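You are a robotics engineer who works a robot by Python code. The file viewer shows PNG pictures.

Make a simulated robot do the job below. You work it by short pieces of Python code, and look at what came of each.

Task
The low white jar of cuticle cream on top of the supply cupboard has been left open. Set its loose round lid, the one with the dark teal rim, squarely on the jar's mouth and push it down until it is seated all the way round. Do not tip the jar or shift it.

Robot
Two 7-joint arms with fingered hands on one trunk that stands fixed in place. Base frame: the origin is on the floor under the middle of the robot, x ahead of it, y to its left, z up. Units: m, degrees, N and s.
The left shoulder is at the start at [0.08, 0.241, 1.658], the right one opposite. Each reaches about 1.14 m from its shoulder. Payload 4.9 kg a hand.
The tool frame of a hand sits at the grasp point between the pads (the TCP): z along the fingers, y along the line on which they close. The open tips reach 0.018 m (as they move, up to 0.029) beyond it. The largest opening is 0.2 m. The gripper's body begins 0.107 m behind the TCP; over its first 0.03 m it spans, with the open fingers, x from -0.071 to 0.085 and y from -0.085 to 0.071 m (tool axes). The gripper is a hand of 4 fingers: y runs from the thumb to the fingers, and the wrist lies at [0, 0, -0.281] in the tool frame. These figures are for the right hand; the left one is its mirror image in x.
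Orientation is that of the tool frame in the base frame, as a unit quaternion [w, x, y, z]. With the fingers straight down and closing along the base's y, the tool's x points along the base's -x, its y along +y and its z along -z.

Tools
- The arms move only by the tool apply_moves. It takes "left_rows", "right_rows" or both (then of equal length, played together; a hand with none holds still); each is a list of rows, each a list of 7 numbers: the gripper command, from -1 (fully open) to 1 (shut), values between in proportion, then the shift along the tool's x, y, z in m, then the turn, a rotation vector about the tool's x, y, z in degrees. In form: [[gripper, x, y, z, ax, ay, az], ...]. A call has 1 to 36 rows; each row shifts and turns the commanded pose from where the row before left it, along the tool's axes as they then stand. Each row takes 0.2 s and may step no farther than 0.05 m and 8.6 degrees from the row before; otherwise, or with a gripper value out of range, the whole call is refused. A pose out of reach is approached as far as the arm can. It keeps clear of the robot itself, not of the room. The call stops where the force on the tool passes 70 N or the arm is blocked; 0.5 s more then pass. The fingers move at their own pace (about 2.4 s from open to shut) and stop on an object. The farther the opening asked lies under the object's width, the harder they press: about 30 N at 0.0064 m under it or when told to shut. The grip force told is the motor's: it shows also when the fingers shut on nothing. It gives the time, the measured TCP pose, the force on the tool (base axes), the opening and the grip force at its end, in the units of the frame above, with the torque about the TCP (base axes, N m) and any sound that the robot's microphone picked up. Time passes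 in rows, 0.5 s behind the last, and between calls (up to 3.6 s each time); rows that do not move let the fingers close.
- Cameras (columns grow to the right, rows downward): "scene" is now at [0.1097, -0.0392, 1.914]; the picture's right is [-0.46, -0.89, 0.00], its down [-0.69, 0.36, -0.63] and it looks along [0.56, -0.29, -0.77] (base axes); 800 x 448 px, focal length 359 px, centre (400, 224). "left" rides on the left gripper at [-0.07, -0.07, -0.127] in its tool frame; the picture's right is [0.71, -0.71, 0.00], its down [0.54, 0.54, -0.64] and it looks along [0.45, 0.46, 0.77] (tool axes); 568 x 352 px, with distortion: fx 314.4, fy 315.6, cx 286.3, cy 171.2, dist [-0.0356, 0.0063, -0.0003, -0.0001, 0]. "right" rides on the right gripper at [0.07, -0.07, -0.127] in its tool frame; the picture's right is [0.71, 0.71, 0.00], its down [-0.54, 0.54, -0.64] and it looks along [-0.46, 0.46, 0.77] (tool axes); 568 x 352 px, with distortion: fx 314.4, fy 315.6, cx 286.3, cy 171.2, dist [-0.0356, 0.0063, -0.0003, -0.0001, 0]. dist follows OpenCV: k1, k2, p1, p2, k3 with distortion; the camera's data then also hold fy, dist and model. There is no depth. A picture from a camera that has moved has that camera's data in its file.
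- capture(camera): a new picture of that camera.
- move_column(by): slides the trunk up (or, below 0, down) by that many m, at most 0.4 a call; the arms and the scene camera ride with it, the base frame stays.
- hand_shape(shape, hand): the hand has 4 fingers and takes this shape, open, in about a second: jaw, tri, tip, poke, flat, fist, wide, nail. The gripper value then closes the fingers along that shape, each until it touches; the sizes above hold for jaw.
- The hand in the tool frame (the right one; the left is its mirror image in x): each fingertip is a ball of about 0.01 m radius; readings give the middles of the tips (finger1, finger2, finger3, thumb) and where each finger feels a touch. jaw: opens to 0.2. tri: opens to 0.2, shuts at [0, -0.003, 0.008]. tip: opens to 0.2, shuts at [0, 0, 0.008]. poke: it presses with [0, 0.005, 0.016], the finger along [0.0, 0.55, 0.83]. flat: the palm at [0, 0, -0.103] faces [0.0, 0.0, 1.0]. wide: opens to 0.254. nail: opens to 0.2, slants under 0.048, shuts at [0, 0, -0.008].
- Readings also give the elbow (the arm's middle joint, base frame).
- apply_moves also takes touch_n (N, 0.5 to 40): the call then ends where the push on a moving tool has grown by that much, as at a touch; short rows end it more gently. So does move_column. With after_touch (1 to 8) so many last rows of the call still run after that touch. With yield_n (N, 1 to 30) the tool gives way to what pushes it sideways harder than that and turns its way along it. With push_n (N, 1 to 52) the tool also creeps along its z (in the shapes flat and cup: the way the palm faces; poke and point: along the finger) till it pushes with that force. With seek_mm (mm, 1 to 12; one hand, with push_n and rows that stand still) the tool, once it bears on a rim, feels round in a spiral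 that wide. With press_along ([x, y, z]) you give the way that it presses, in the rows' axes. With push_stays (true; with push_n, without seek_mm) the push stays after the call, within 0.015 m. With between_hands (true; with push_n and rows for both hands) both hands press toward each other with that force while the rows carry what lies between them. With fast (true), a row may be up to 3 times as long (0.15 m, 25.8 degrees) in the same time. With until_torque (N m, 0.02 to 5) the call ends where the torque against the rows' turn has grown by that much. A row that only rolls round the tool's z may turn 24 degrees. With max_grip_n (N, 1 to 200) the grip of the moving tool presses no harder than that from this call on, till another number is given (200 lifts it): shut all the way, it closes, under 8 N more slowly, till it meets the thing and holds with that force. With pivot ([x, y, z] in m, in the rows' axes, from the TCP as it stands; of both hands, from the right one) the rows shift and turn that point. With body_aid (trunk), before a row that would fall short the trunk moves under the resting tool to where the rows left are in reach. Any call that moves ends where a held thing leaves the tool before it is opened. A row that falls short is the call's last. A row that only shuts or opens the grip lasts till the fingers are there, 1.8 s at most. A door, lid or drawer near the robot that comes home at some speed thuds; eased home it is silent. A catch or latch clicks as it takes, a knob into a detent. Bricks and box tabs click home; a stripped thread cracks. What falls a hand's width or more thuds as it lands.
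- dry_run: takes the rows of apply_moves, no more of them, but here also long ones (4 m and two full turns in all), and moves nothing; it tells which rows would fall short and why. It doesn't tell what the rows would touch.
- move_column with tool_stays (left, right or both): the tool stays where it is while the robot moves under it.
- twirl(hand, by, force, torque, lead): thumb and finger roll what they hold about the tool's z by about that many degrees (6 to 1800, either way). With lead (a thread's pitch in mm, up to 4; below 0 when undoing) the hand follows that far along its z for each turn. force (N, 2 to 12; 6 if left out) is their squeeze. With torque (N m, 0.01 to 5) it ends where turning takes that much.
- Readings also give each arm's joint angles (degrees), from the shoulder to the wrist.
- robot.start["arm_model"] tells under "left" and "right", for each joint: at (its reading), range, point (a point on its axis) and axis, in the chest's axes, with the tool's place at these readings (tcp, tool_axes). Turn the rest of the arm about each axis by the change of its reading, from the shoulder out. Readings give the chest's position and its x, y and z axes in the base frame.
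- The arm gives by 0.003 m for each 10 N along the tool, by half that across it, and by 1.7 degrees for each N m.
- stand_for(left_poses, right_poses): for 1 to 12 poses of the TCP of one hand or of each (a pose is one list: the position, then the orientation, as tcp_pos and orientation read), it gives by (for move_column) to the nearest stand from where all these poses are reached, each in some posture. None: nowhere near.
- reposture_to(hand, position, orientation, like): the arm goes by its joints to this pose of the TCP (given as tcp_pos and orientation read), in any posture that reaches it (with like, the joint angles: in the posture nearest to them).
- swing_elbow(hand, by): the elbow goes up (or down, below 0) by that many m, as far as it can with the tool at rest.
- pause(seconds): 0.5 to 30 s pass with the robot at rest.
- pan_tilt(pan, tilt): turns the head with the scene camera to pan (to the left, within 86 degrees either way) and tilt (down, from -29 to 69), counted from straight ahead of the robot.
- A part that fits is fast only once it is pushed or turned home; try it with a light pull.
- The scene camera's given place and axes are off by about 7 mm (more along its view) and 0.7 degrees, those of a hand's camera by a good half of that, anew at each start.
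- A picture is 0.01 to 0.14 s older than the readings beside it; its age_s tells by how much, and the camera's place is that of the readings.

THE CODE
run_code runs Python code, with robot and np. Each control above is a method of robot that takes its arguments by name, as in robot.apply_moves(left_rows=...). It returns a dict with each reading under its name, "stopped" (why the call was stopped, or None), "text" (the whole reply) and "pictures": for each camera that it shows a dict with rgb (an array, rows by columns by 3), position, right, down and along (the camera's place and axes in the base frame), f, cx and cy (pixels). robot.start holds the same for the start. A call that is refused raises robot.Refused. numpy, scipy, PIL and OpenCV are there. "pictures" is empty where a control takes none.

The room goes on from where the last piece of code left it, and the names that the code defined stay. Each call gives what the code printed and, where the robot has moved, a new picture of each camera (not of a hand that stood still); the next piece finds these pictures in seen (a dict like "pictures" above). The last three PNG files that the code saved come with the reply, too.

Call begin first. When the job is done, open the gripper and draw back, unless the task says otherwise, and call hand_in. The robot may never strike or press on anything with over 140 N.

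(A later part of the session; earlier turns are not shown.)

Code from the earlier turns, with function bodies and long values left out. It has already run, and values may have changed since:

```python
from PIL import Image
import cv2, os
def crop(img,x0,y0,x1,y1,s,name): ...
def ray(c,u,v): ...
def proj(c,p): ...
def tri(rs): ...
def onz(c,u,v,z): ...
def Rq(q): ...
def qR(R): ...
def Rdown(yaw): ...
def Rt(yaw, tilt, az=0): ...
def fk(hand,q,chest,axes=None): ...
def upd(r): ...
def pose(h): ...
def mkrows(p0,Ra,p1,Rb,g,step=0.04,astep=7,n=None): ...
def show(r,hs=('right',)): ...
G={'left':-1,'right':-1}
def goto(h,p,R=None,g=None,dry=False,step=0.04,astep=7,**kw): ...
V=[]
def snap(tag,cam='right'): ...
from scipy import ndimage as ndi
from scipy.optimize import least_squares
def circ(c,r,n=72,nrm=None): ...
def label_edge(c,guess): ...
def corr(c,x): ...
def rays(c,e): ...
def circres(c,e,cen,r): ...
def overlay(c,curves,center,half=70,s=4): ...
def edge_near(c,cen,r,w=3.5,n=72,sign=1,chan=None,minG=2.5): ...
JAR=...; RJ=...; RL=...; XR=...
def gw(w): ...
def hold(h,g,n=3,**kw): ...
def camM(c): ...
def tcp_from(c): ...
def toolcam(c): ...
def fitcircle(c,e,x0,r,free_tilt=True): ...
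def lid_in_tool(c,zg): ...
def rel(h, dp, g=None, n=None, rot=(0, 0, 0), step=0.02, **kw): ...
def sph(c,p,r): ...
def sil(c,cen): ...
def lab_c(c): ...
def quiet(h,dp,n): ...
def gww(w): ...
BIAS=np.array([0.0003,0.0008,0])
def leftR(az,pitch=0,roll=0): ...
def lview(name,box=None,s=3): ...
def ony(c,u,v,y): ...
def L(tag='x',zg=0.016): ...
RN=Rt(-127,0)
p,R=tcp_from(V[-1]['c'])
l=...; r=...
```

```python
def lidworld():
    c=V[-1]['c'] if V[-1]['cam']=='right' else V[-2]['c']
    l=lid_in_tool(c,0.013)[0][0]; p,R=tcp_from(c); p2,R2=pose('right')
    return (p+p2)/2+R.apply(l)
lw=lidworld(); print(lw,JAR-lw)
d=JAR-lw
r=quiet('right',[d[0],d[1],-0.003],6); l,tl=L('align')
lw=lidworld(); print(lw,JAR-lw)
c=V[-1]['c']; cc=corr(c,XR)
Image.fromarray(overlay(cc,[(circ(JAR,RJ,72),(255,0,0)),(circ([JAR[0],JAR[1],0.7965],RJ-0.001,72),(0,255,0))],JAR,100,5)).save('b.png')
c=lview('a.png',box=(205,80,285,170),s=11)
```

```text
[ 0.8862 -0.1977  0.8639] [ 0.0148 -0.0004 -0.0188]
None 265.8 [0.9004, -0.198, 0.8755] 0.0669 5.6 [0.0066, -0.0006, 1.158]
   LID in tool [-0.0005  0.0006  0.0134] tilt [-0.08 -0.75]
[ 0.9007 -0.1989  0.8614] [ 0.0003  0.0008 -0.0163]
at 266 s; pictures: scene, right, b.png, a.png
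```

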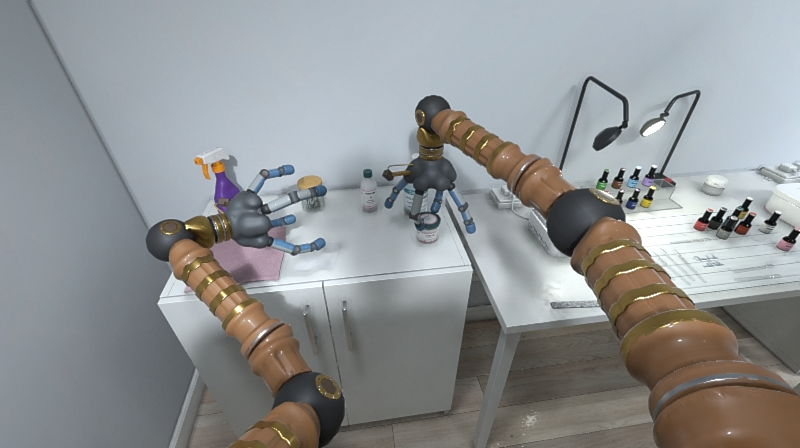

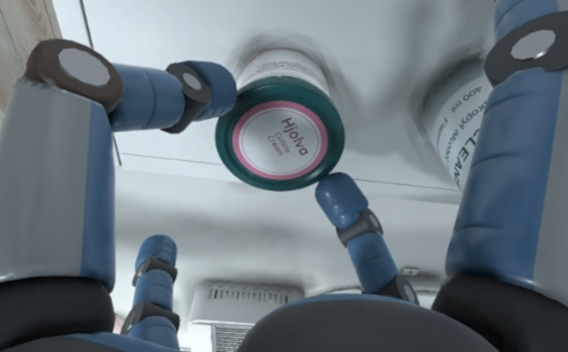

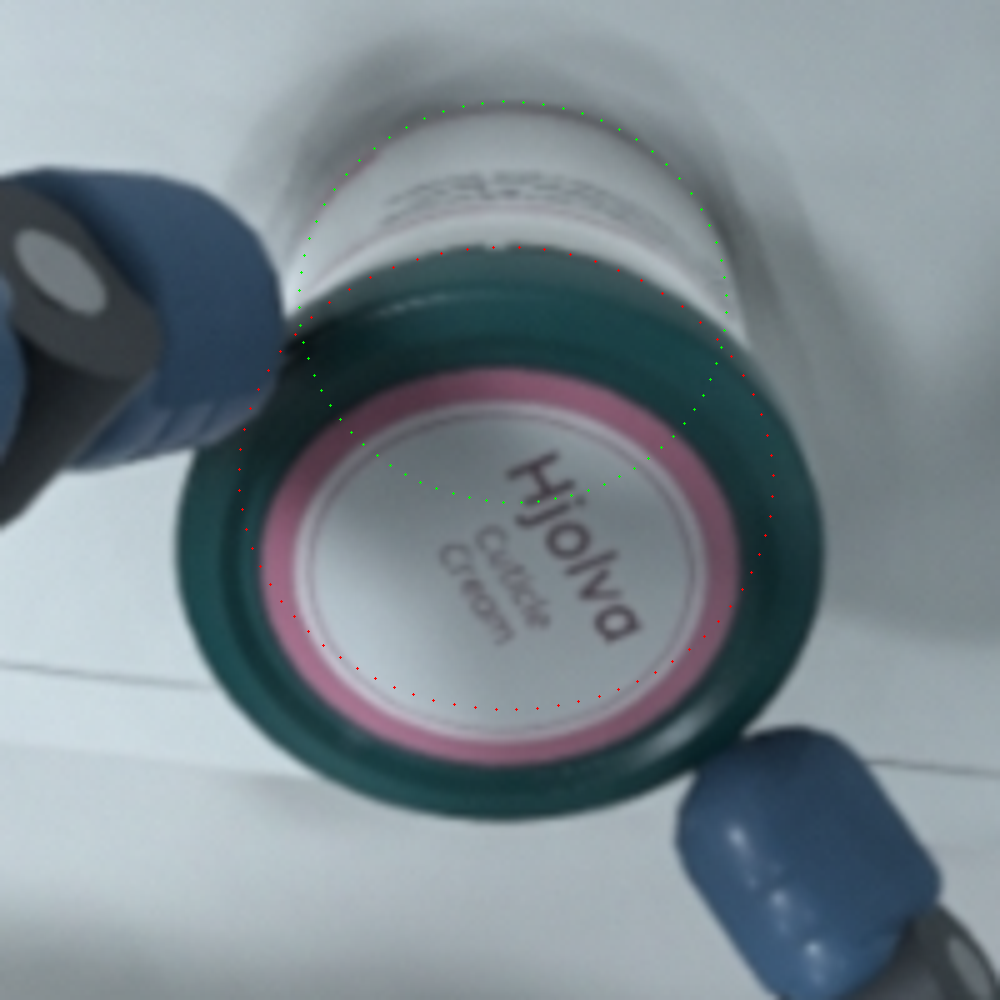

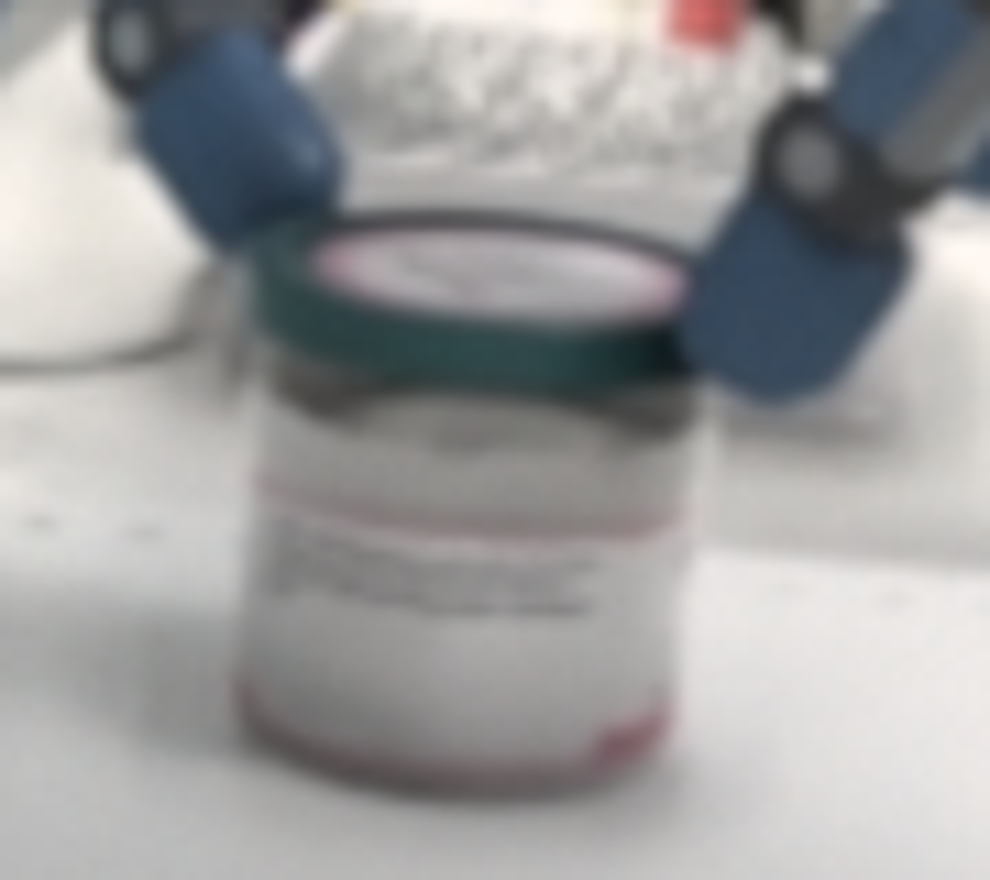

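```python
r=quiet('right',[0.0002,0.0006,-0.004],3); L(); print(lidworld())
r=rel('right',[0,0,-0.014],n=14,touch_n=2.5); l,tl=L('set'); print(lidworld())
c=V[-1]['c']; cc=corr(c,XR)
Image.fromarray(overlay(cc,[(circ([JAR[0],JAR[1],0.7965],RJ-0.001,72),(0,255,0))],JAR,100,5)).save('b.png')
c=lview('a.png',box=(205,80,285,170),s=11)
```

```text
None 266.8 [0.9006, -0.1967, 0.8716] 0.0669 5.2 [0.0065, -0.0007, 1.158]
   LID in tool [-0.0005  0.0006  0.0133] tilt [-0.06 -0.8 ]
[ 0.9017 -0.1979  0.8579]
stopped: stopped in row 13 (right hand): the force on the tool changed by as much as was asked; the commanded pose now lies on the row's line, as far along as the tool got t 269.9
right pos [0.9017, -0.1986, 0.8594] q [0.001, 0.895, 0.446, 0.0] F [-0.2, 0.2, 0.3] T [0.0, -0.01, -0.03] w 0.0669 ff 5.2
   tips [[0.1214, 0.0001, 0.0035], [-0.0003, 0.0425, 0.0043], [-0.1205, -0.0004, 0.0039], [-0.0008, -0.043, 0.0044]] J [19.4, 81.3, -72.0, 49.5, 71.2, -97.4, 64.5] elb [0.5115, -0.3524, 1.1031]
  | right_touch: [-, [0.0016, 0.0354, 0.0067], -, [-0.0001, -0.036, 0.0065]]
  | right joints allow a turn about the tool's z of: [110.0, -230.0]
  | chest position: [0.0064, -0.0006, 1.158]
  | stopped in row 13 (right hand): the force on the tool changed by as much as was asked; the commanded pose now lies on the row's line, as far along as the tool got
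   LID in tool [-0.0005  0.0004  0.0128] tilt [-0.2  -0.47]
[ 0.9016 -0.1986  0.8468]
at 270 s; pictures: scene, right, b.png, a.png
```

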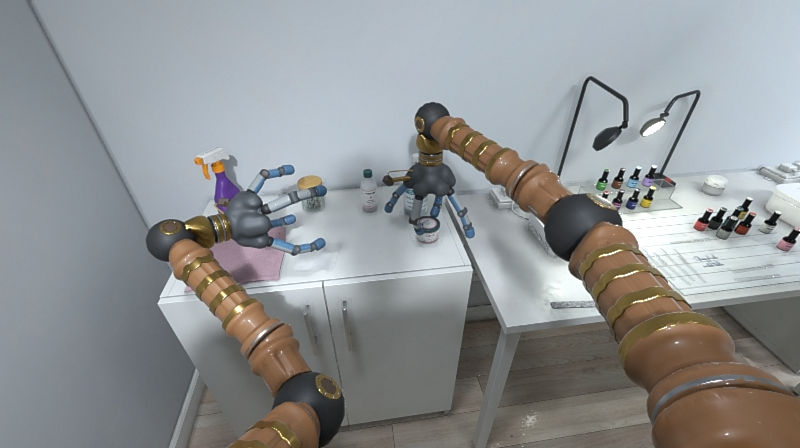

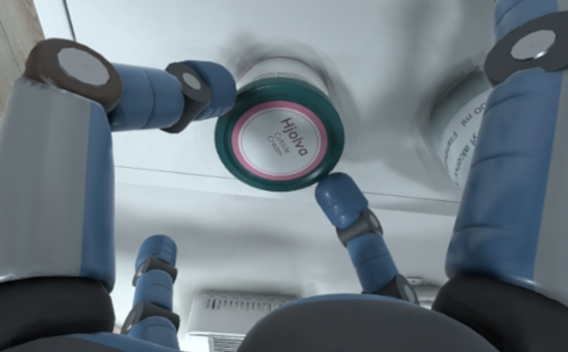

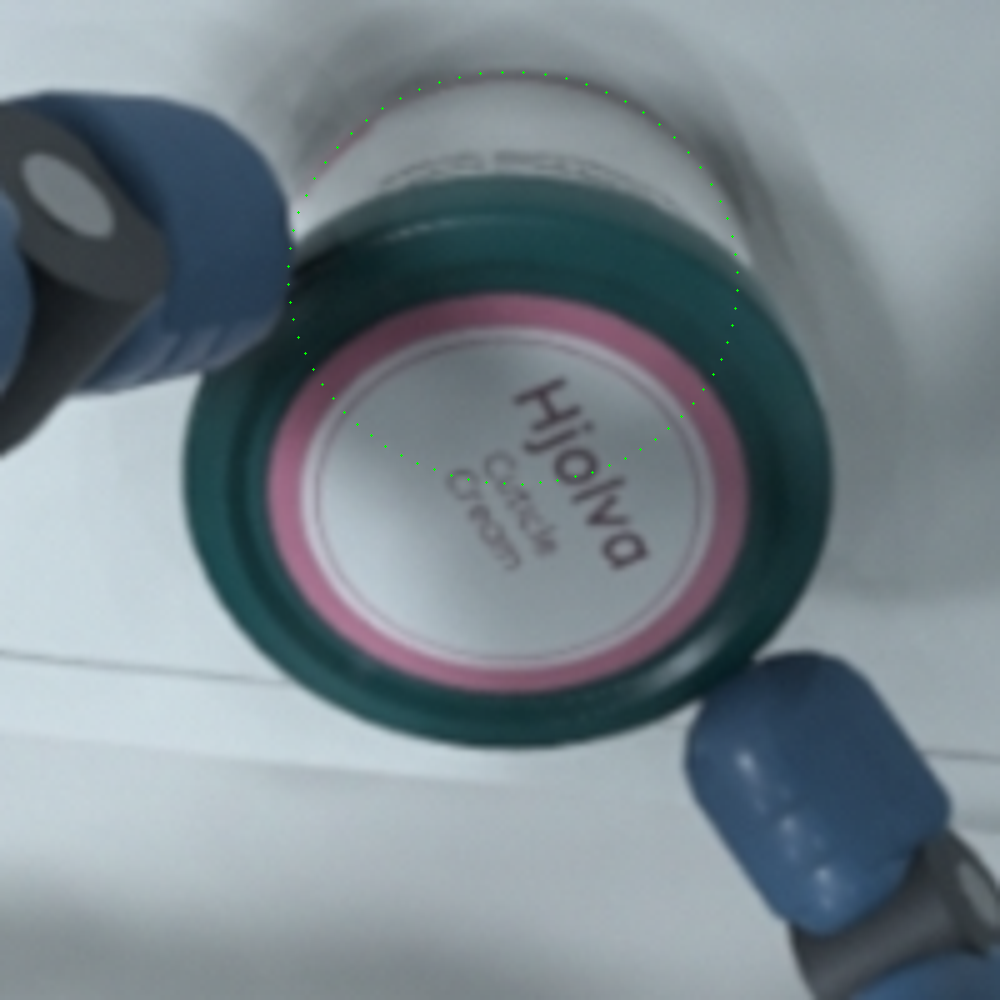

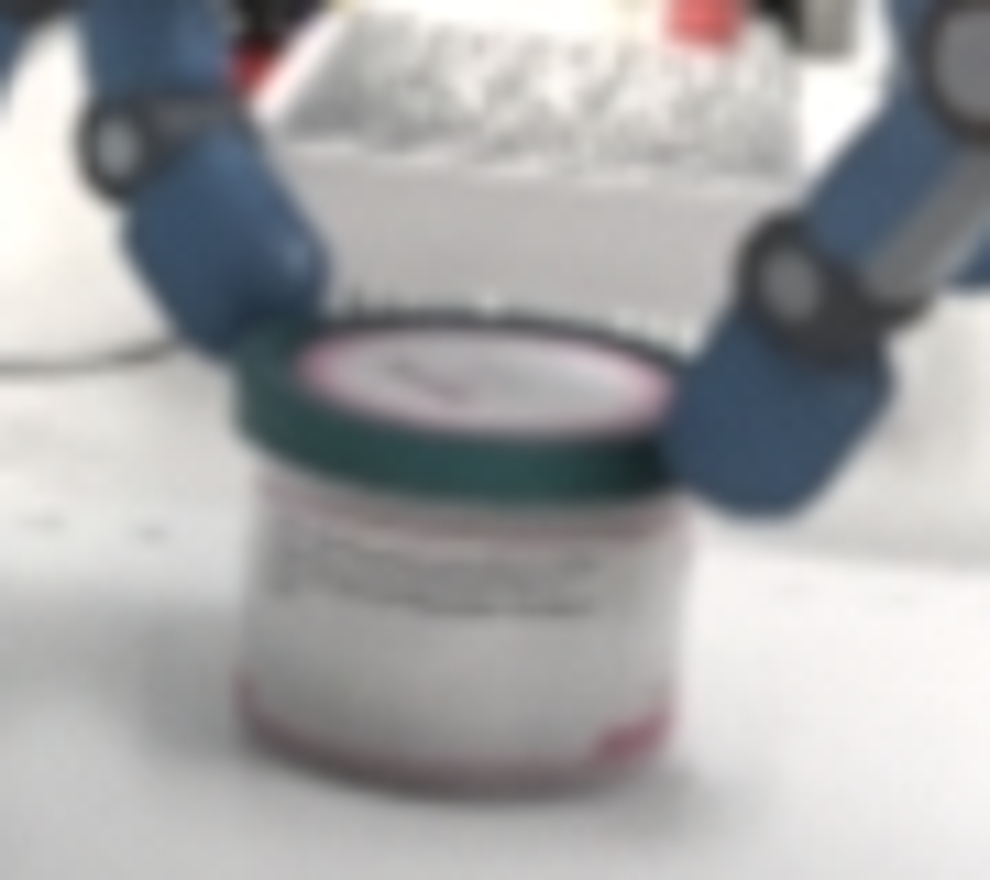

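```python
r=hold('right',1.0,4,push_n=4); L(); print(lidworld())
r=hold('right',gw(0.086),5)
r=rel('right',[0,0,0.03],n=6); l,tl=L('rel',zg=0.042); p,R=tcp_from(V[-1]['c']); print(p+R.apply(l))
cL0=lview('a.png',box=(205,80,285,170),s=11)
```

```text
stopped: None t 270.9
right pos [0.9006, -0.1975, 0.8596] q [0.001, 0.895, 0.446, 0.0] F [0.0, -0.3, 3.1] T [0.01, 0.03, 0.02] w 0.0668 ff 4.9
   tips [[0.1214, 0.0001, 0.0035], [-0.0003, 0.0425, 0.0043], [-0.1205, -0.0004, 0.0039], [0.0001, -0.0443, 0.0047]] J [19.5, 81.2, -71.9, 49.6, 71.2, -97.4, 64.6] elb [0.5132, -0.3498, 1.103]
  | left_mean force: [-0.15, -0.09, 0.09]
  | right_mean force: [0.51, 0.17, 2.48]
  | right_touch: [-, [-0.0001, 0.0351, 0.0057], -, [-0.0017, -0.0364, 0.0054]]
  | right joints allow a turn about the tool's z of: [110.0, -230.0]
  | chest position: [0.0062, -0.0007, 1.1581]
   LID in tool [-0.0005  0.0002  0.0124] tilt [-0.22 -0.47]
[ 0.9009 -0.1984  0.8466]
stopped: None t 273.1
right pos [0.901, -0.1999, 0.8578] q [0.001, 0.895, 0.446, 0.0] F [0.8, -0.5, 0.9] T [-0.02, -0.03, 0.02] w 0.0852 ff 0.1
   tips [[0.1446, -0.0001, -0.0116], [-0.0008, 0.0519, 0.008], [-0.1432, -0.0005, -0.0105], [0.0008, -0.0539, 0.0074]] J [19.5, 81.1, -72.0, 49.7, 71.1, -97.4, 64.6] elb [0.5093, -0.3529, 1.1008]
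  | left_mean force: [0.02, 0.15, -0.06]
  | right_mean force: [0.13, 0.19, 0.75]
  | right joints allow a turn about the tool's z of: [110.0, -230.0]
  | chest position: [0.0065, -0.0007, 1.158]
  | heard: snap
stopped: None t 274.6
right pos [0.9, -0.1981, 0.8868] q [0.001, 0.895, 0.446, 0.0] F [0.1, -0.8, -0.3] T [-0.03, -0.04, 0.0] w 0.0852 ff 0.1
   tips [[0.1442, 0.0004, -0.0104], [-0.0008, 0.0519, 0.008], [-0.1432, -0.0005, -0.0105], [0.0008, -0.0539, 0.0074]] J [19.4, 82.7, -70.6, 49.8, 71.4, -99.4, 64.7] elb [0.51, -0.3523, 1.1151]
  | right joints allow a turn about the tool's z of: [110.0, -230.0]
  | chest position: [0.0064, -0.0007, 1.1581]
   LID in tool [-0.0011  0.0003  0.0391] tilt [-0.27 -0.43]
[ 0.9005 -0.1978  0.848 ]
at 275 s; pictures: scene, right, a.png
```

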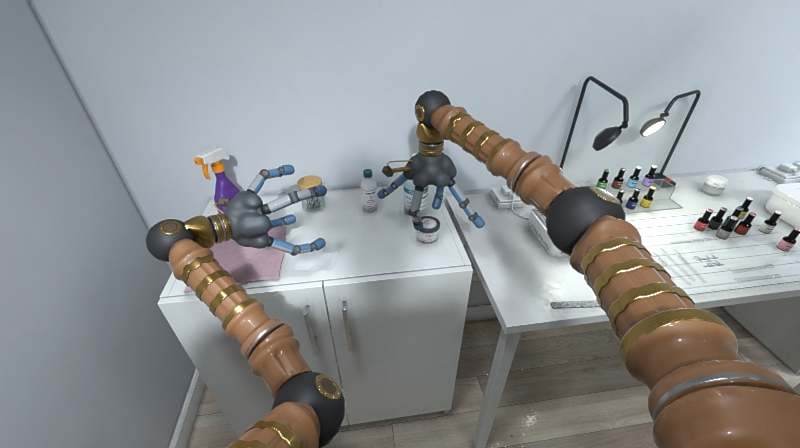

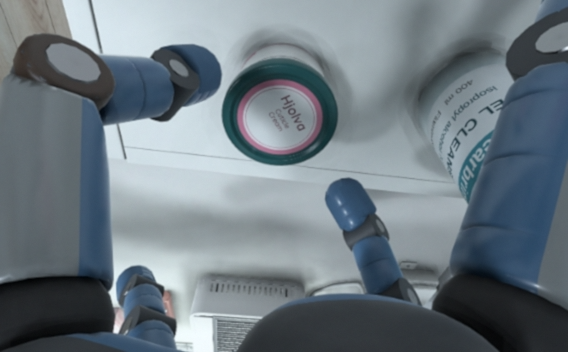

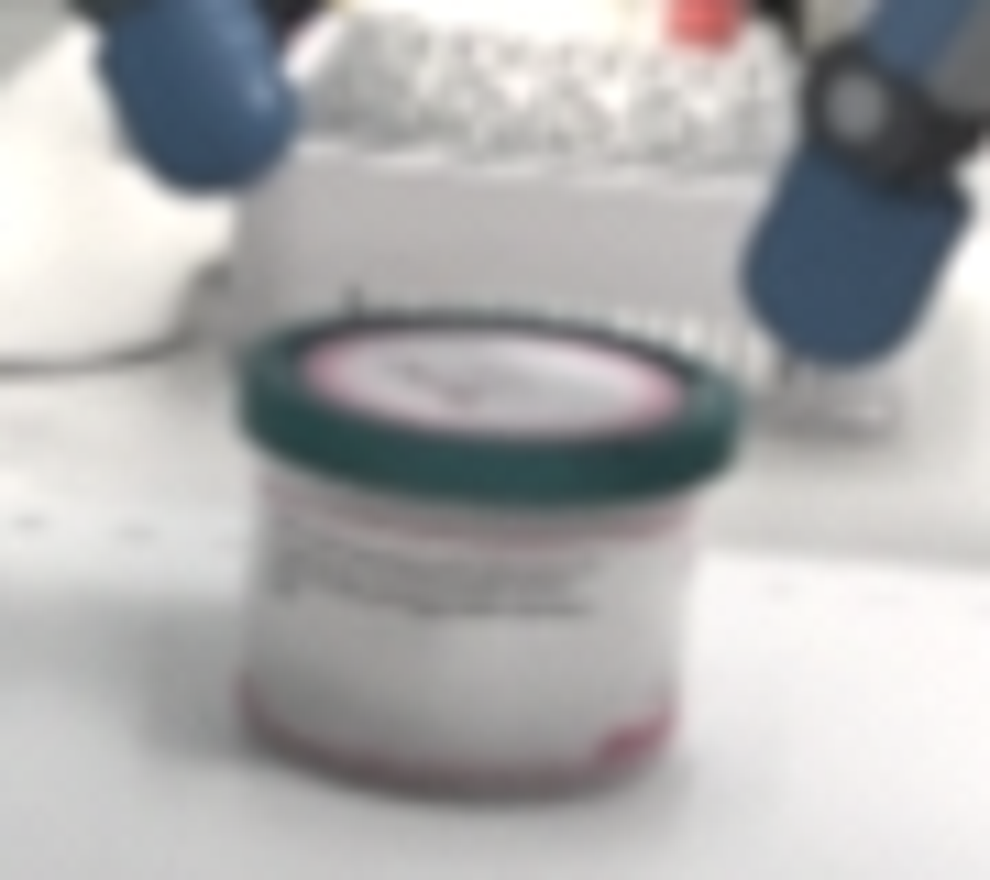

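```python
RP=Rt(-131,0)
goto('right',[0.88,-0.198,0.905],RP,step=0.015)
r=upd(robot.hand_shape(shape='jaw',hand='right')); G['right']=-1
r=hold('right',gw(0.10),4)
goto('right',[0.901,-0.198,0.895],RP,step=0.01)
l,tl=L('pp',zg=0.048); p,R=tcp_from(V[-1]['c']); print(p+R.apply(l),R.apply([0,0,1]))
r=hold('right',gw(0.036),5)
r=rel('right',R.apply([l[0]-BIAS[0],l[1]-BIAS[1],0])+[0,0,-0.016],n=4)
r=rel('right',[0,0,-0.014],n=12,touch_n=2.5)
c=lview('a.png',box=(190,20,430,220),s=5)
```

```text
stopped: None t 275.5
right pos [0.8822, -0.1976, 0.9062] q [0.001, 0.909, 0.416, 0.001] F [0.2, 1.1, 0.0] T [-0.01, 0.04, 0.03] w 0.0852 ff 0.0
   tips [[0.1442, 0.0004, -0.0104], [-0.0008, 0.0519, 0.008], [-0.1432, -0.0005, -0.0105], [0.0008, -0.0539, 0.0074]] J [22.3, 82.3, -69.4, 57.1, 71.6, -102.3, 72.2] elb [0.5075, -0.3757, 1.1139]
  | right joints allow a turn about the tool's z of: [100.0, -240.0]
  | chest position: [0.0065, -0.0008, 1.158]
stopped: None t 279.4
right pos [0.8821, -0.1976, 0.9064] q [0.0, 0.909, 0.416, 0.0] F [0.0, 0.2, -0.2] T [0.0, 0.02, -0.02] w 0.0997 ff 0.1
   tips [[0.0588, -0.0004, 0.008], [0.0001, 0.0592, 0.0076], [-0.06, -0.0009, 0.0077], [0.0005, -0.0594, 0.0078]] J [22.2, 82.4, -69.4, 56.9, 71.7, -102.4, 72.1] elb [0.5075, -0.3732, 1.1142]
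  | left_mean force: [0.02, -0.06, -0.01]
  | right_mean force: [0.01, -0.1, 0.0]
  | right joints allow a turn about the tool's z of: [100.0, -240.0]
  | chest position: [0.0064, -0.0008, 1.158]
stopped: None t 280.5
right pos [0.8999, -0.1983, 0.8959] q [0.001, 0.911, 0.412, 0.001] F [-0.1, -0.4, -0.4] T [-0.04, -0.03, 0.0] w 0.0997 ff 0.0
   tips [[0.0588, -0.0004, 0.008], [0.0001, 0.0592, 0.0076], [-0.06, -0.0009, 0.0077], [0.0005, -0.0594, 0.0078]] J [19.5, 82.7, -69.4, 50.5, 70.7, -100.4, 69.1] elb [0.5111, -0.3553, 1.1153]
  | right joints allow a turn about the tool's z of: [110.0, -240.0]
  | chest position: [0.0066, -0.0007, 1.158]
   LID in tool [0.     0.0004 0.0476] tilt [-0.19 -0.67]
[ 0.9006 -0.198   0.8461] [ 0.0061 -0.001  -1.    ]
stopped: None t 283.0
right pos [0.8997, -0.1985, 0.8958] q [0.002, 0.911, 0.412, 0.001] F [0.5, 0.6, -0.1] T [0.0, 0.01, -0.03] w 0.0366 ff 0.1
   tips [[0.0272, 0.0004, 0.0078], [0.0, 0.028, 0.0085], [-0.0269, -0.0005, 0.0079], [-0.0005, -0.0272, 0.0074]] J [19.6, 82.7, -69.5, 50.7, 70.6, -100.3, 69.2] elb [0.5137, -0.3534, 1.1179]
  | left_mean force: [0.03, -0.03, 0.0]
  | right_mean force: [0.13, -0.04, -0.2]
  | right joints allow a turn about the tool's z of: [110.0, -240.0]
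  | chest position: [0.0065, -0.0007, 1.158]
stopped: None t 284.7
right pos [0.8999, -0.1996, 0.8778] q [0.002, 0.911, 0.412, 0.001] F [-0.5, 0.2, -0.1] T [-0.02, 0.0, 0.0] w 0.0366 ff 0.1
   tips [[0.0272, 0.0004, 0.0078], [0.0, 0.028, 0.0085], [-0.0269, -0.0005, 0.0079], [-0.0005, -0.0272, 0.0074]] J [19.8, 81.6, -70.1, 50.9, 70.3, -99.2, 69.3] elb [0.5084, -0.3544, 1.1056]
  | right joints allow a turn about the tool's z of: [110.0, -240.0]
  | chest position: [0.0067, -0.0007, 1.1583]
stopped: stopped in row 9 (right hand): the force on the tool changed by as much as was asked; the commanded pose now lies on the row's line, as far along as the tool got t 286.9
right pos [0.9, -0.1973, 0.8722] q [0.001, 0.911, 0.412, 0.001] F [0.9, 0.1, 0.9] T [0.02, 0.01, -0.02] w 0.0372 ff 0.0
   tips [[0.0272, 0.0004, 0.0078], [0.0, 0.028, 0.0085], [-0.0269, -0.0005, 0.0079], [-0.0005, -0.0272, 0.0074]] J [19.7, 81.2, -70.1, 50.7, 70.0, -98.9, 69.0] elb [0.5102, -0.3555, 1.1046]
  | right_touch: [-, -, -, [-0.0021, -0.0295, 0.019]]
  | right joints allow a turn about the tool's z of: [110.0, -240.0]
  | chest position: [0.0064, -0.0007, 1.1585]
  | stopped in row 9 (right hand): the force on the tool changed by as much as was asked; the commanded pose now lies on the row's line, as far along as the tool got
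at 287 s; pictures: scene, right, a.png
```

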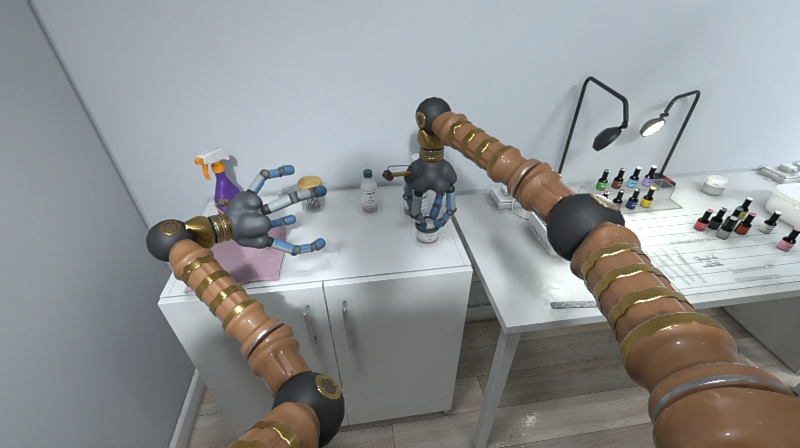

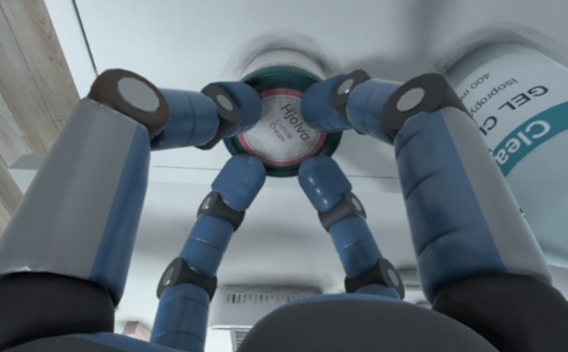

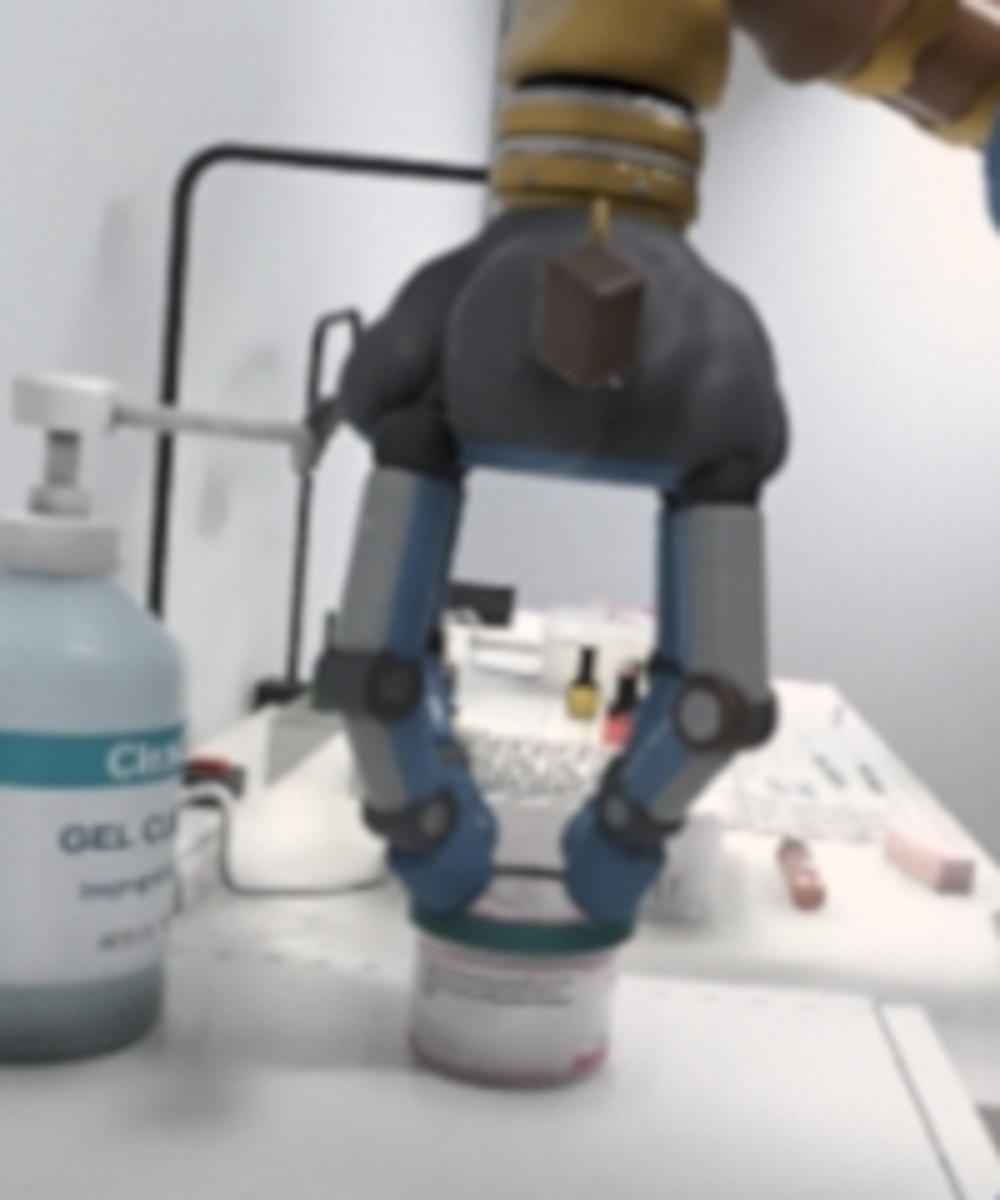

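```python
for f in [8,16,25]:
    r=hold('right',G['right'],6,push_n=f)
    F=r['right_contact_force']
    if np.hypot(F[0],F[1])>0.22*f+1: print('side force high'); break
c=lview('a.png',box=(205,80,285,170),s=11)
r=hold('right',G['right'],5,push_n=10)
r=hold('right',G['right'],4,push_n=2)
r=rel('right',[0,0,0.024],n=8)
r=hold('right',gw(0.10),4)
l,tl=L('pressed',zg=0.048); p,R=tcp_from(V[-1]['c']); print(p+R.apply(l),R.apply([0,0,1]))
cL1=lview('b.png',box=(205,80,285,170),s=11)
```

```text
stopped: None t 288.4
right pos [0.8998, -0.1969, 0.872] q [0.001, 0.911, 0.412, 0.002] F [0.1, -0.4, 8.5] T [-0.05, 0.04, 0.0] w 0.0367 ff 0.1
   tips [[0.0272, 0.0004, 0.0078], [0.0, 0.0273, 0.0083], [-0.0269, -0.0005, 0.0079], [0.0006, -0.0273, 0.0074]] J [19.6, 81.1, -70.0, 50.4, 69.9, -98.8, 68.8] elb [0.5124, -0.353, 1.1033]
  | left_mean force: [0.0, -0.05, -0.08]
  | right_mean force: [-0.92, 0.11, 6.71]
  | right_touch: [[0.0271, -0.0006, 0.0195], [-0.0007, 0.0248, 0.0188], [-0.025, -0.0001, 0.0177], [-0.0014, -0.0285, 0.0186]]
  | right joints allow a turn about the tool's z of: [110.0, -240.0]
  | chest position: [0.006, -0.0007, 1.1602]
stopped: None t 289.8
right pos [0.8997, -0.1968, 0.872] q [0.0, 0.911, 0.412, 0.001] F [-1.1, 0.2, 17.2] T [0.05, 0.16, -0.01] w 0.0357 ff 0.0
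   tips [[0.0272, 0.0004, 0.0078], [0.0, 0.0273, 0.0083], [-0.0281, -0.0002, 0.0083], [0.0006, -0.0273, 0.0074]] J [19.4, 81.1, -69.9, 49.9, 69.9, -98.8, 68.6] elb [0.5096, -0.3489, 1.1043]
  | left_mean force: [-0.05, -0.07, -0.04]
  | right_mean force: [-0.85, -0.73, 14.72]
  | right_touch: [-, [-0.0009, 0.0246, 0.0191], [-0.0259, -0.0012, 0.0193], [-0.0004, -0.0287, 0.0187]]
  | right joints allow a turn about the tool's z of: [110.0, -240.0]
  | chest position: [0.0051, -0.0007, 1.1586]
stopped: None t 291.4
right pos [0.9008, -0.1991, 0.8719] q [0.001, 0.911, 0.413, 0.002] F [-2.2, -1.7, 24.2] T [0.09, 0.2, 0.08] w 0.0361 ff 0.0
   tips [[0.027, 0.0001, 0.0082], [0.0, 0.0273, 0.0083], [-0.0281, -0.0002, 0.0083], [0.0006, -0.0273, 0.0074]] J [19.1, 81.1, -69.8, 49.3, 69.7, -98.8, 68.1] elb [0.5112, -0.351, 1.1039]
  | left_mean force: [-0.09, -0.08, 0.13]
  | right_mean force: [-1.32, -1.83, 23.37]
  | right_touch: [[0.0245, 0.0005, 0.0189], [0.0007, 0.0252, 0.0187], [-0.0264, 0.0003, 0.0184], [-0.0008, -0.0292, 0.0191]]
  | right joints allow a turn about the tool's z of: [110.0, -240.0]
  | chest position: [0.0041, -0.0002, 1.1594]
stopped: None t 292.9
right pos [0.9005, -0.1989, 0.8724] q [0.002, 0.911, 0.413, 0.0] F [0.7, 0.5, 10.0] T [-0.02, 0.07, 0.02] w 0.0372 ff 0.1
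   tips [[0.027, -0.0002, 0.0088], [0.001, 0.0284, 0.0077], [-0.0281, -0.0002, 0.0083], [-0.0006, -0.03, 0.0087]] J [19.4, 81.1, -69.7, 50.1, 69.6, -99.1, 68.7] elb [0.5078, -0.3534, 1.1037]
  | left_mean force: [0.05, 0.04, -0.14]
  | right_mean force: [0.32, -0.93, 12.69]
  | right_touch: [-, [-0.0011, 0.0258, 0.0202], [-0.0269, -0.003, 0.0201], [-0.0022, -0.032, 0.0199]]
  | right joints allow a turn about the tool's z of: [110.0, -240.0]
  | chest position: [0.007, -0.0003, 1.1595]
stopped: None t 294.1
right pos [0.9004, -0.1976, 0.8724] q [0.0, 0.911, 0.413, 0.001] F [0.2, -0.1, 1.0] T [0.02, 0.0, 0.0] w 0.0359 ff 0.1
   tips [[0.027, -0.0002, 0.0088], [-0.0004, 0.027, 0.0079], [-0.0286, 0.0, 0.0084], [0.0, -0.0281, 0.0075]] J [19.5, 81.0, -69.6, 50.3, 69.6, -99.1, 68.7] elb [0.5078, -0.3534, 1.1037]
  | left_mean force: [-0.05, 0.17, -0.2]
  | right_mean force: [-0.15, -0.15, 4.04]
  | right_touch: [-, [-0.0003, 0.0247, 0.0195], -, [-0.0012, -0.0305, 0.0192]]
  | right joints allow a turn about the tool's z of: [110.0, -240.0]
  | chest position: [0.0076, -0.0002, 1.1595]
stopped: None t 296.1
right pos [0.8985, -0.1979, 0.8962] q [0.001, 0.911, 0.413, 0.001] F [0.6, -0.4, 0.0] T [-0.04, -0.01, -0.05] w 0.0366 ff 0.1
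   tips [[0.027, -0.0002, 0.0088], [-0.0004, 0.027, 0.0079], [-0.028, -0.0011, 0.008], [0.0, -0.0281, 0.0075]] J [19.5, 82.4, -68.4, 50.7, 69.8, -101.0, 69.0] elb [0.5115, -0.3538, 1.1147]
  | right joints allow a turn about the tool's z of: [110.0, -240.0]
  | chest position: [0.0078, -0.0002, 1.1595]
stopped: None t 297.9
right pos [0.8985, -0.198, 0.8958] q [0.001, 0.911, 0.413, 0.001] F [-0.4, -0.1, -0.3] T [0.0, 0.01, 0.0] w 0.0996 ff 0.0
   tips [[0.0601, 0.0002, 0.008], [0.0004, 0.0587, 0.0082], [-0.0597, -0.0007, 0.0082], [-0.0008, -0.0602, 0.0078]] J [19.5, 82.4, -68.5, 50.7, 69.8, -101.0, 69.0] elb [0.5115, -0.3538, 1.1147]
  | left_mean force: [-0.26, -0.02, -0.03]
  | right_mean force: [0.12, 0.1, -0.09]
  | right joints allow a turn about the tool's z of: [110.0, -240.0]
  | chest position: [0.0078, -0.0003, 1.1595]
   LID in tool [0.001  0.0012 0.05  ] tilt [-0.46 -0.5 ]
[ 0.9007 -0.1979  0.8467] [ 0.0036 -0.0004 -1.    ]
at 298 s; pictures: scene, right, a.png, b.png
```

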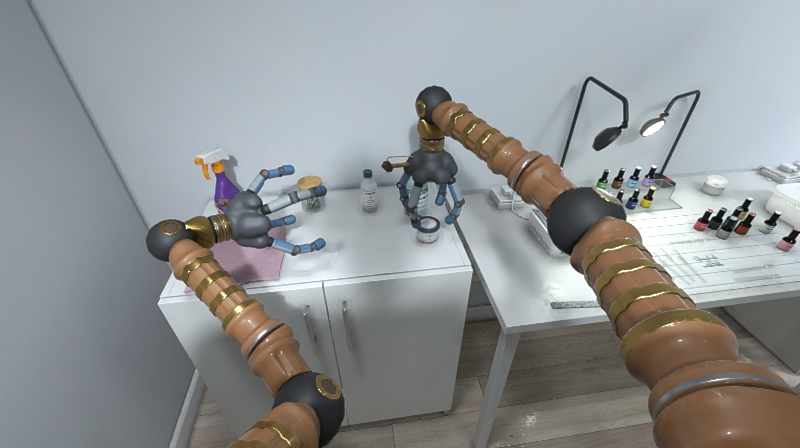

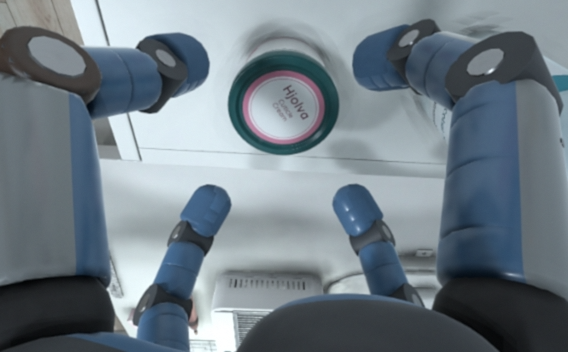

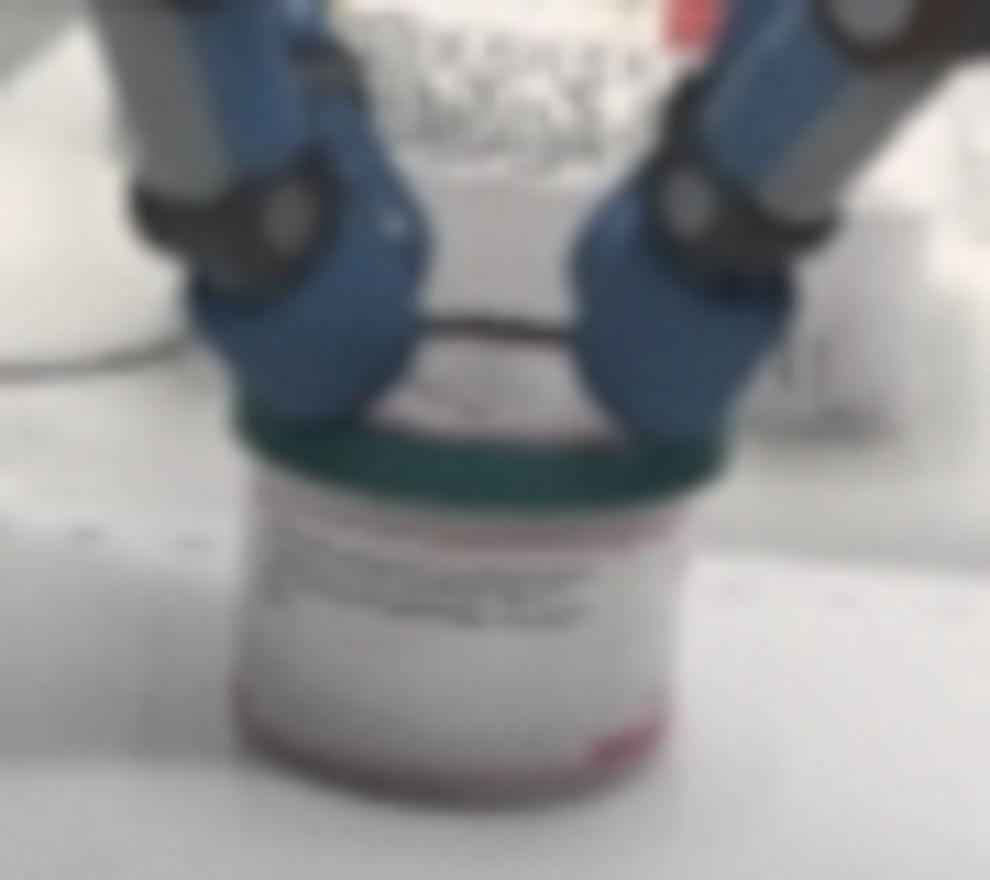

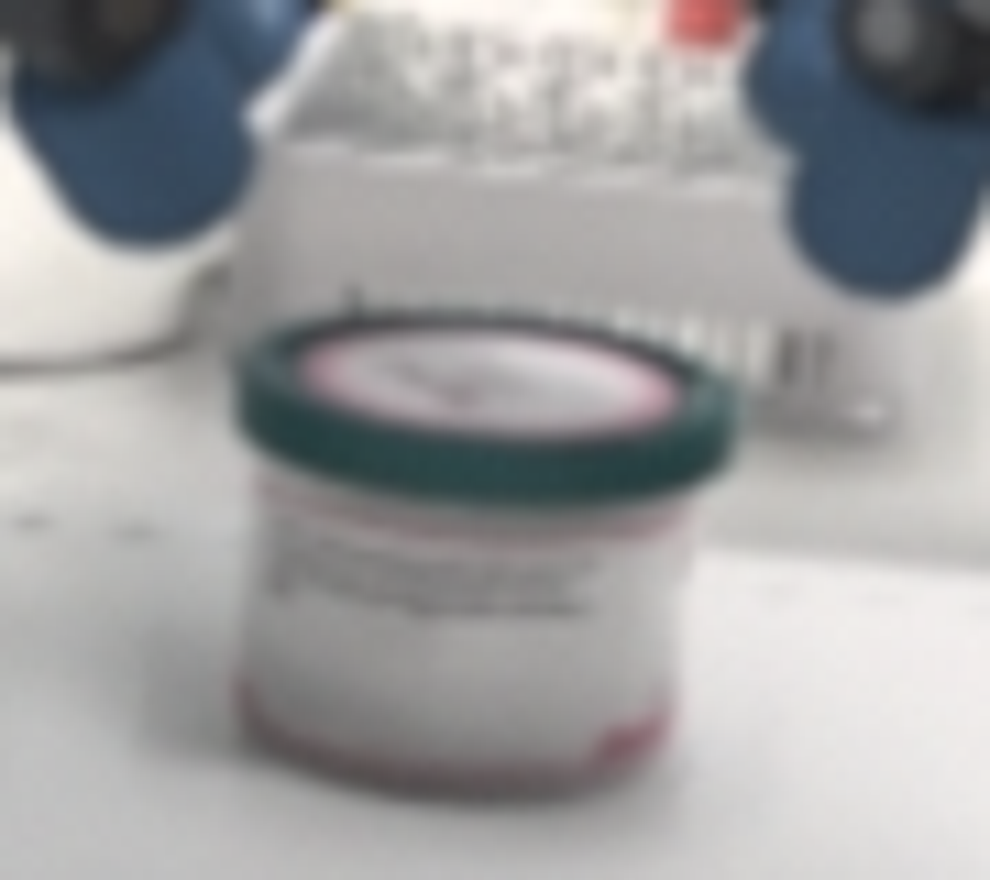

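```python
def shift(a,b,box):
    x0,y0,x1,y1=box
    A=cv2.GaussianBlur(a['rgb'].mean(2).astype(np.float32),(0,0),0.7); B=cv2.GaussianBlur(b['rgb'].mean(2).astype(np.float32),(0,0),0.7)
    yy,xx=np.mgrid[y0:y1,x0:x1]
    T=A[y0:y1,x0:x1]
    def f(x): return (ndi.map_coordinates(B,[yy+x[1],xx+x[0]],order=3)*x[2]+x[3]-T).ravel()
    s=least_squares(f,[0.01,0.01,1,0],diff_step=None,x_scale=[1,1,.1,10],jac=lambda x:np.array([(f(x+d)-f(x-d))/(2*d.sum()) for d in np.diag([.05,.05,.01,.1])]).T)
    return s.x[:2].round(2),s.fun.std().round(1)
Ls=[v['c'] for v in V if v['cam']=='left']; print(len(Ls))
boxes={'lid':(237,99,257,149),'jar':(212,99,233,145),'pump':(214,5,300,55),'bg':(195,180,235,215)}
for k,b in boxes.items(): print(k,shift(cL0,cL1,b),'| set->released',shift(Ls[-5],cL0,b),'| first->last',shift(Ls[0],cL1,b))
print(Ls[-5]['position'],cL0['position'],cL1['position'])
for t in ['set','rel','pp','pressed']:
    v=[w for w in V if w['tag']==t][-1]; tc=toolcam(v['c']); g=v['R'].inv().apply(np.array([0.901,-0.198,0.8467])-v['p'])
    l=fitcircle(tc,label_edge(tc,g),g,RL); print(t,l)
```

```text
11
lid (array([ 0.03, -0.24]), np.float64(4.6)) | set->released (array([-0.03, -0.51]), np.float64(23.7)) | first->last (array([ 0.48, -8.87]), np.float64(24.3))
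jar (array([ 0.04, -0.38]), np.float64(2.8)) | set->released (array([0.03, 0.01]), np.float64(4.9)) | first->last (array([0.43, 0.97]), np.float64(13.8))
pump (array([0.27, 0.25]), np.float64(22.3)) | set->released (array([-0.23, -3.41]), np.float64(22.0)) | first->last (array([0.02, 0.29]), np.float64(5.3))
bg (array([ 0.03, -0.02]), np.float64(0.8)) | set->released (array([ 0.04, -0.1 ]), np.float64(1.5)) | first->last (array([-0.13,  0.12]), np.float64(1.3))
[0.8799 0.2802 0.979 ] [0.8798 0.2801 0.9793] [0.8807 0.2794 0.979 ]
set (array([-0.0005,  0.0004,  0.0128]), array([-0.2032, -0.466 ]), np.float64(0.04418795032442567))
rel (array([-0.0011,  0.0003,  0.0391]), array([-0.2693, -0.4277]), np.float64(0.047944708031394494))
pp (array([0.    , 0.0004, 0.0476]), array([-0.1912, -0.6691]), np.float64(0.047299141873558825))
pressed (array([0.001 , 0.0012, 0.05  ]), array([-0.459 , -0.5019]), np.float64(0.04546838415642629))
at 298 s; pictures: none, as the robot has not moved
```

```python
r=hold('right',gw(0.028),6)
r=rel('right',R.apply([l[0]-BIAS[0],l[1]-BIAS[1],0])+[0,0,-0.018],n=4)
r=rel('right',[0,0,-0.014],n=12,touch_n=2.5)
for f in [12,24,36]:
    r=hold('right',G['right'],6,push_n=f)
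    F=r['right_contact_force']
    if np.hypot(F[0],F[1])>0.2*f+1: print('side force high'); break
for f in [22,10,2]: r=hold('right',G['right'],4,push_n=f)
r=rel('right',[0,0,0.026],n=8)
r=hold('right',gw(0.10),4)
l,tl=L('pressed2',zg=0.05); p,R=tcp_from(V[-1]['c']); print(p+R.apply(l),R.apply([0,0,1]))
cL2=lview('b.png',box=(205,80,285,170),s=11)
for k,b in boxes.items(): print(k,shift(cL1,cL2,b))
```

```text
stopped: None t 300.4
right pos [0.8985, -0.198, 0.8958] q [0.001, 0.911, 0.413, 0.001] F [-0.7, 0.4, 0.6] T [0.01, 0.03, 0.01] w 0.0275 ff 0.0
   tips [[0.0238, -0.0002, 0.0092], [-0.0004, 0.0244, 0.0079], [-0.0236, 0.0003, 0.0083], [0.0003, -0.0243, 0.0086]] J [19.5, 82.4, -68.5, 50.7, 69.8, -101.0, 69.0] elb [0.5115, -0.3538, 1.1147]
  | left_mean force: [0.11, 0.09, 0.08]
  | right_mean force: [-0.01, -0.02, 0.08]
  | right joints allow a turn about the tool's z of: [110.0, -240.0]
  | chest position: [0.0078, -0.0003, 1.1595]
Traceback (most recent call last):
  File "code62", line 3, in <module>
    r=rel('right',R.apply([l[0]-BIAS[0],l[1]-BIAS[1],0])+[0,0,-0.018],n=4)
                  ~~~~~~~^^^^^^^^^^^^^^^^^^^^^^^^^^^^^^^
ValueError: setting an array element with a sequence. The requested array has an inhomogeneous shape after 1 dimensions. The detected shape was (3,) + inhomogeneous part.
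at 300 s; pictures: scene, right
```

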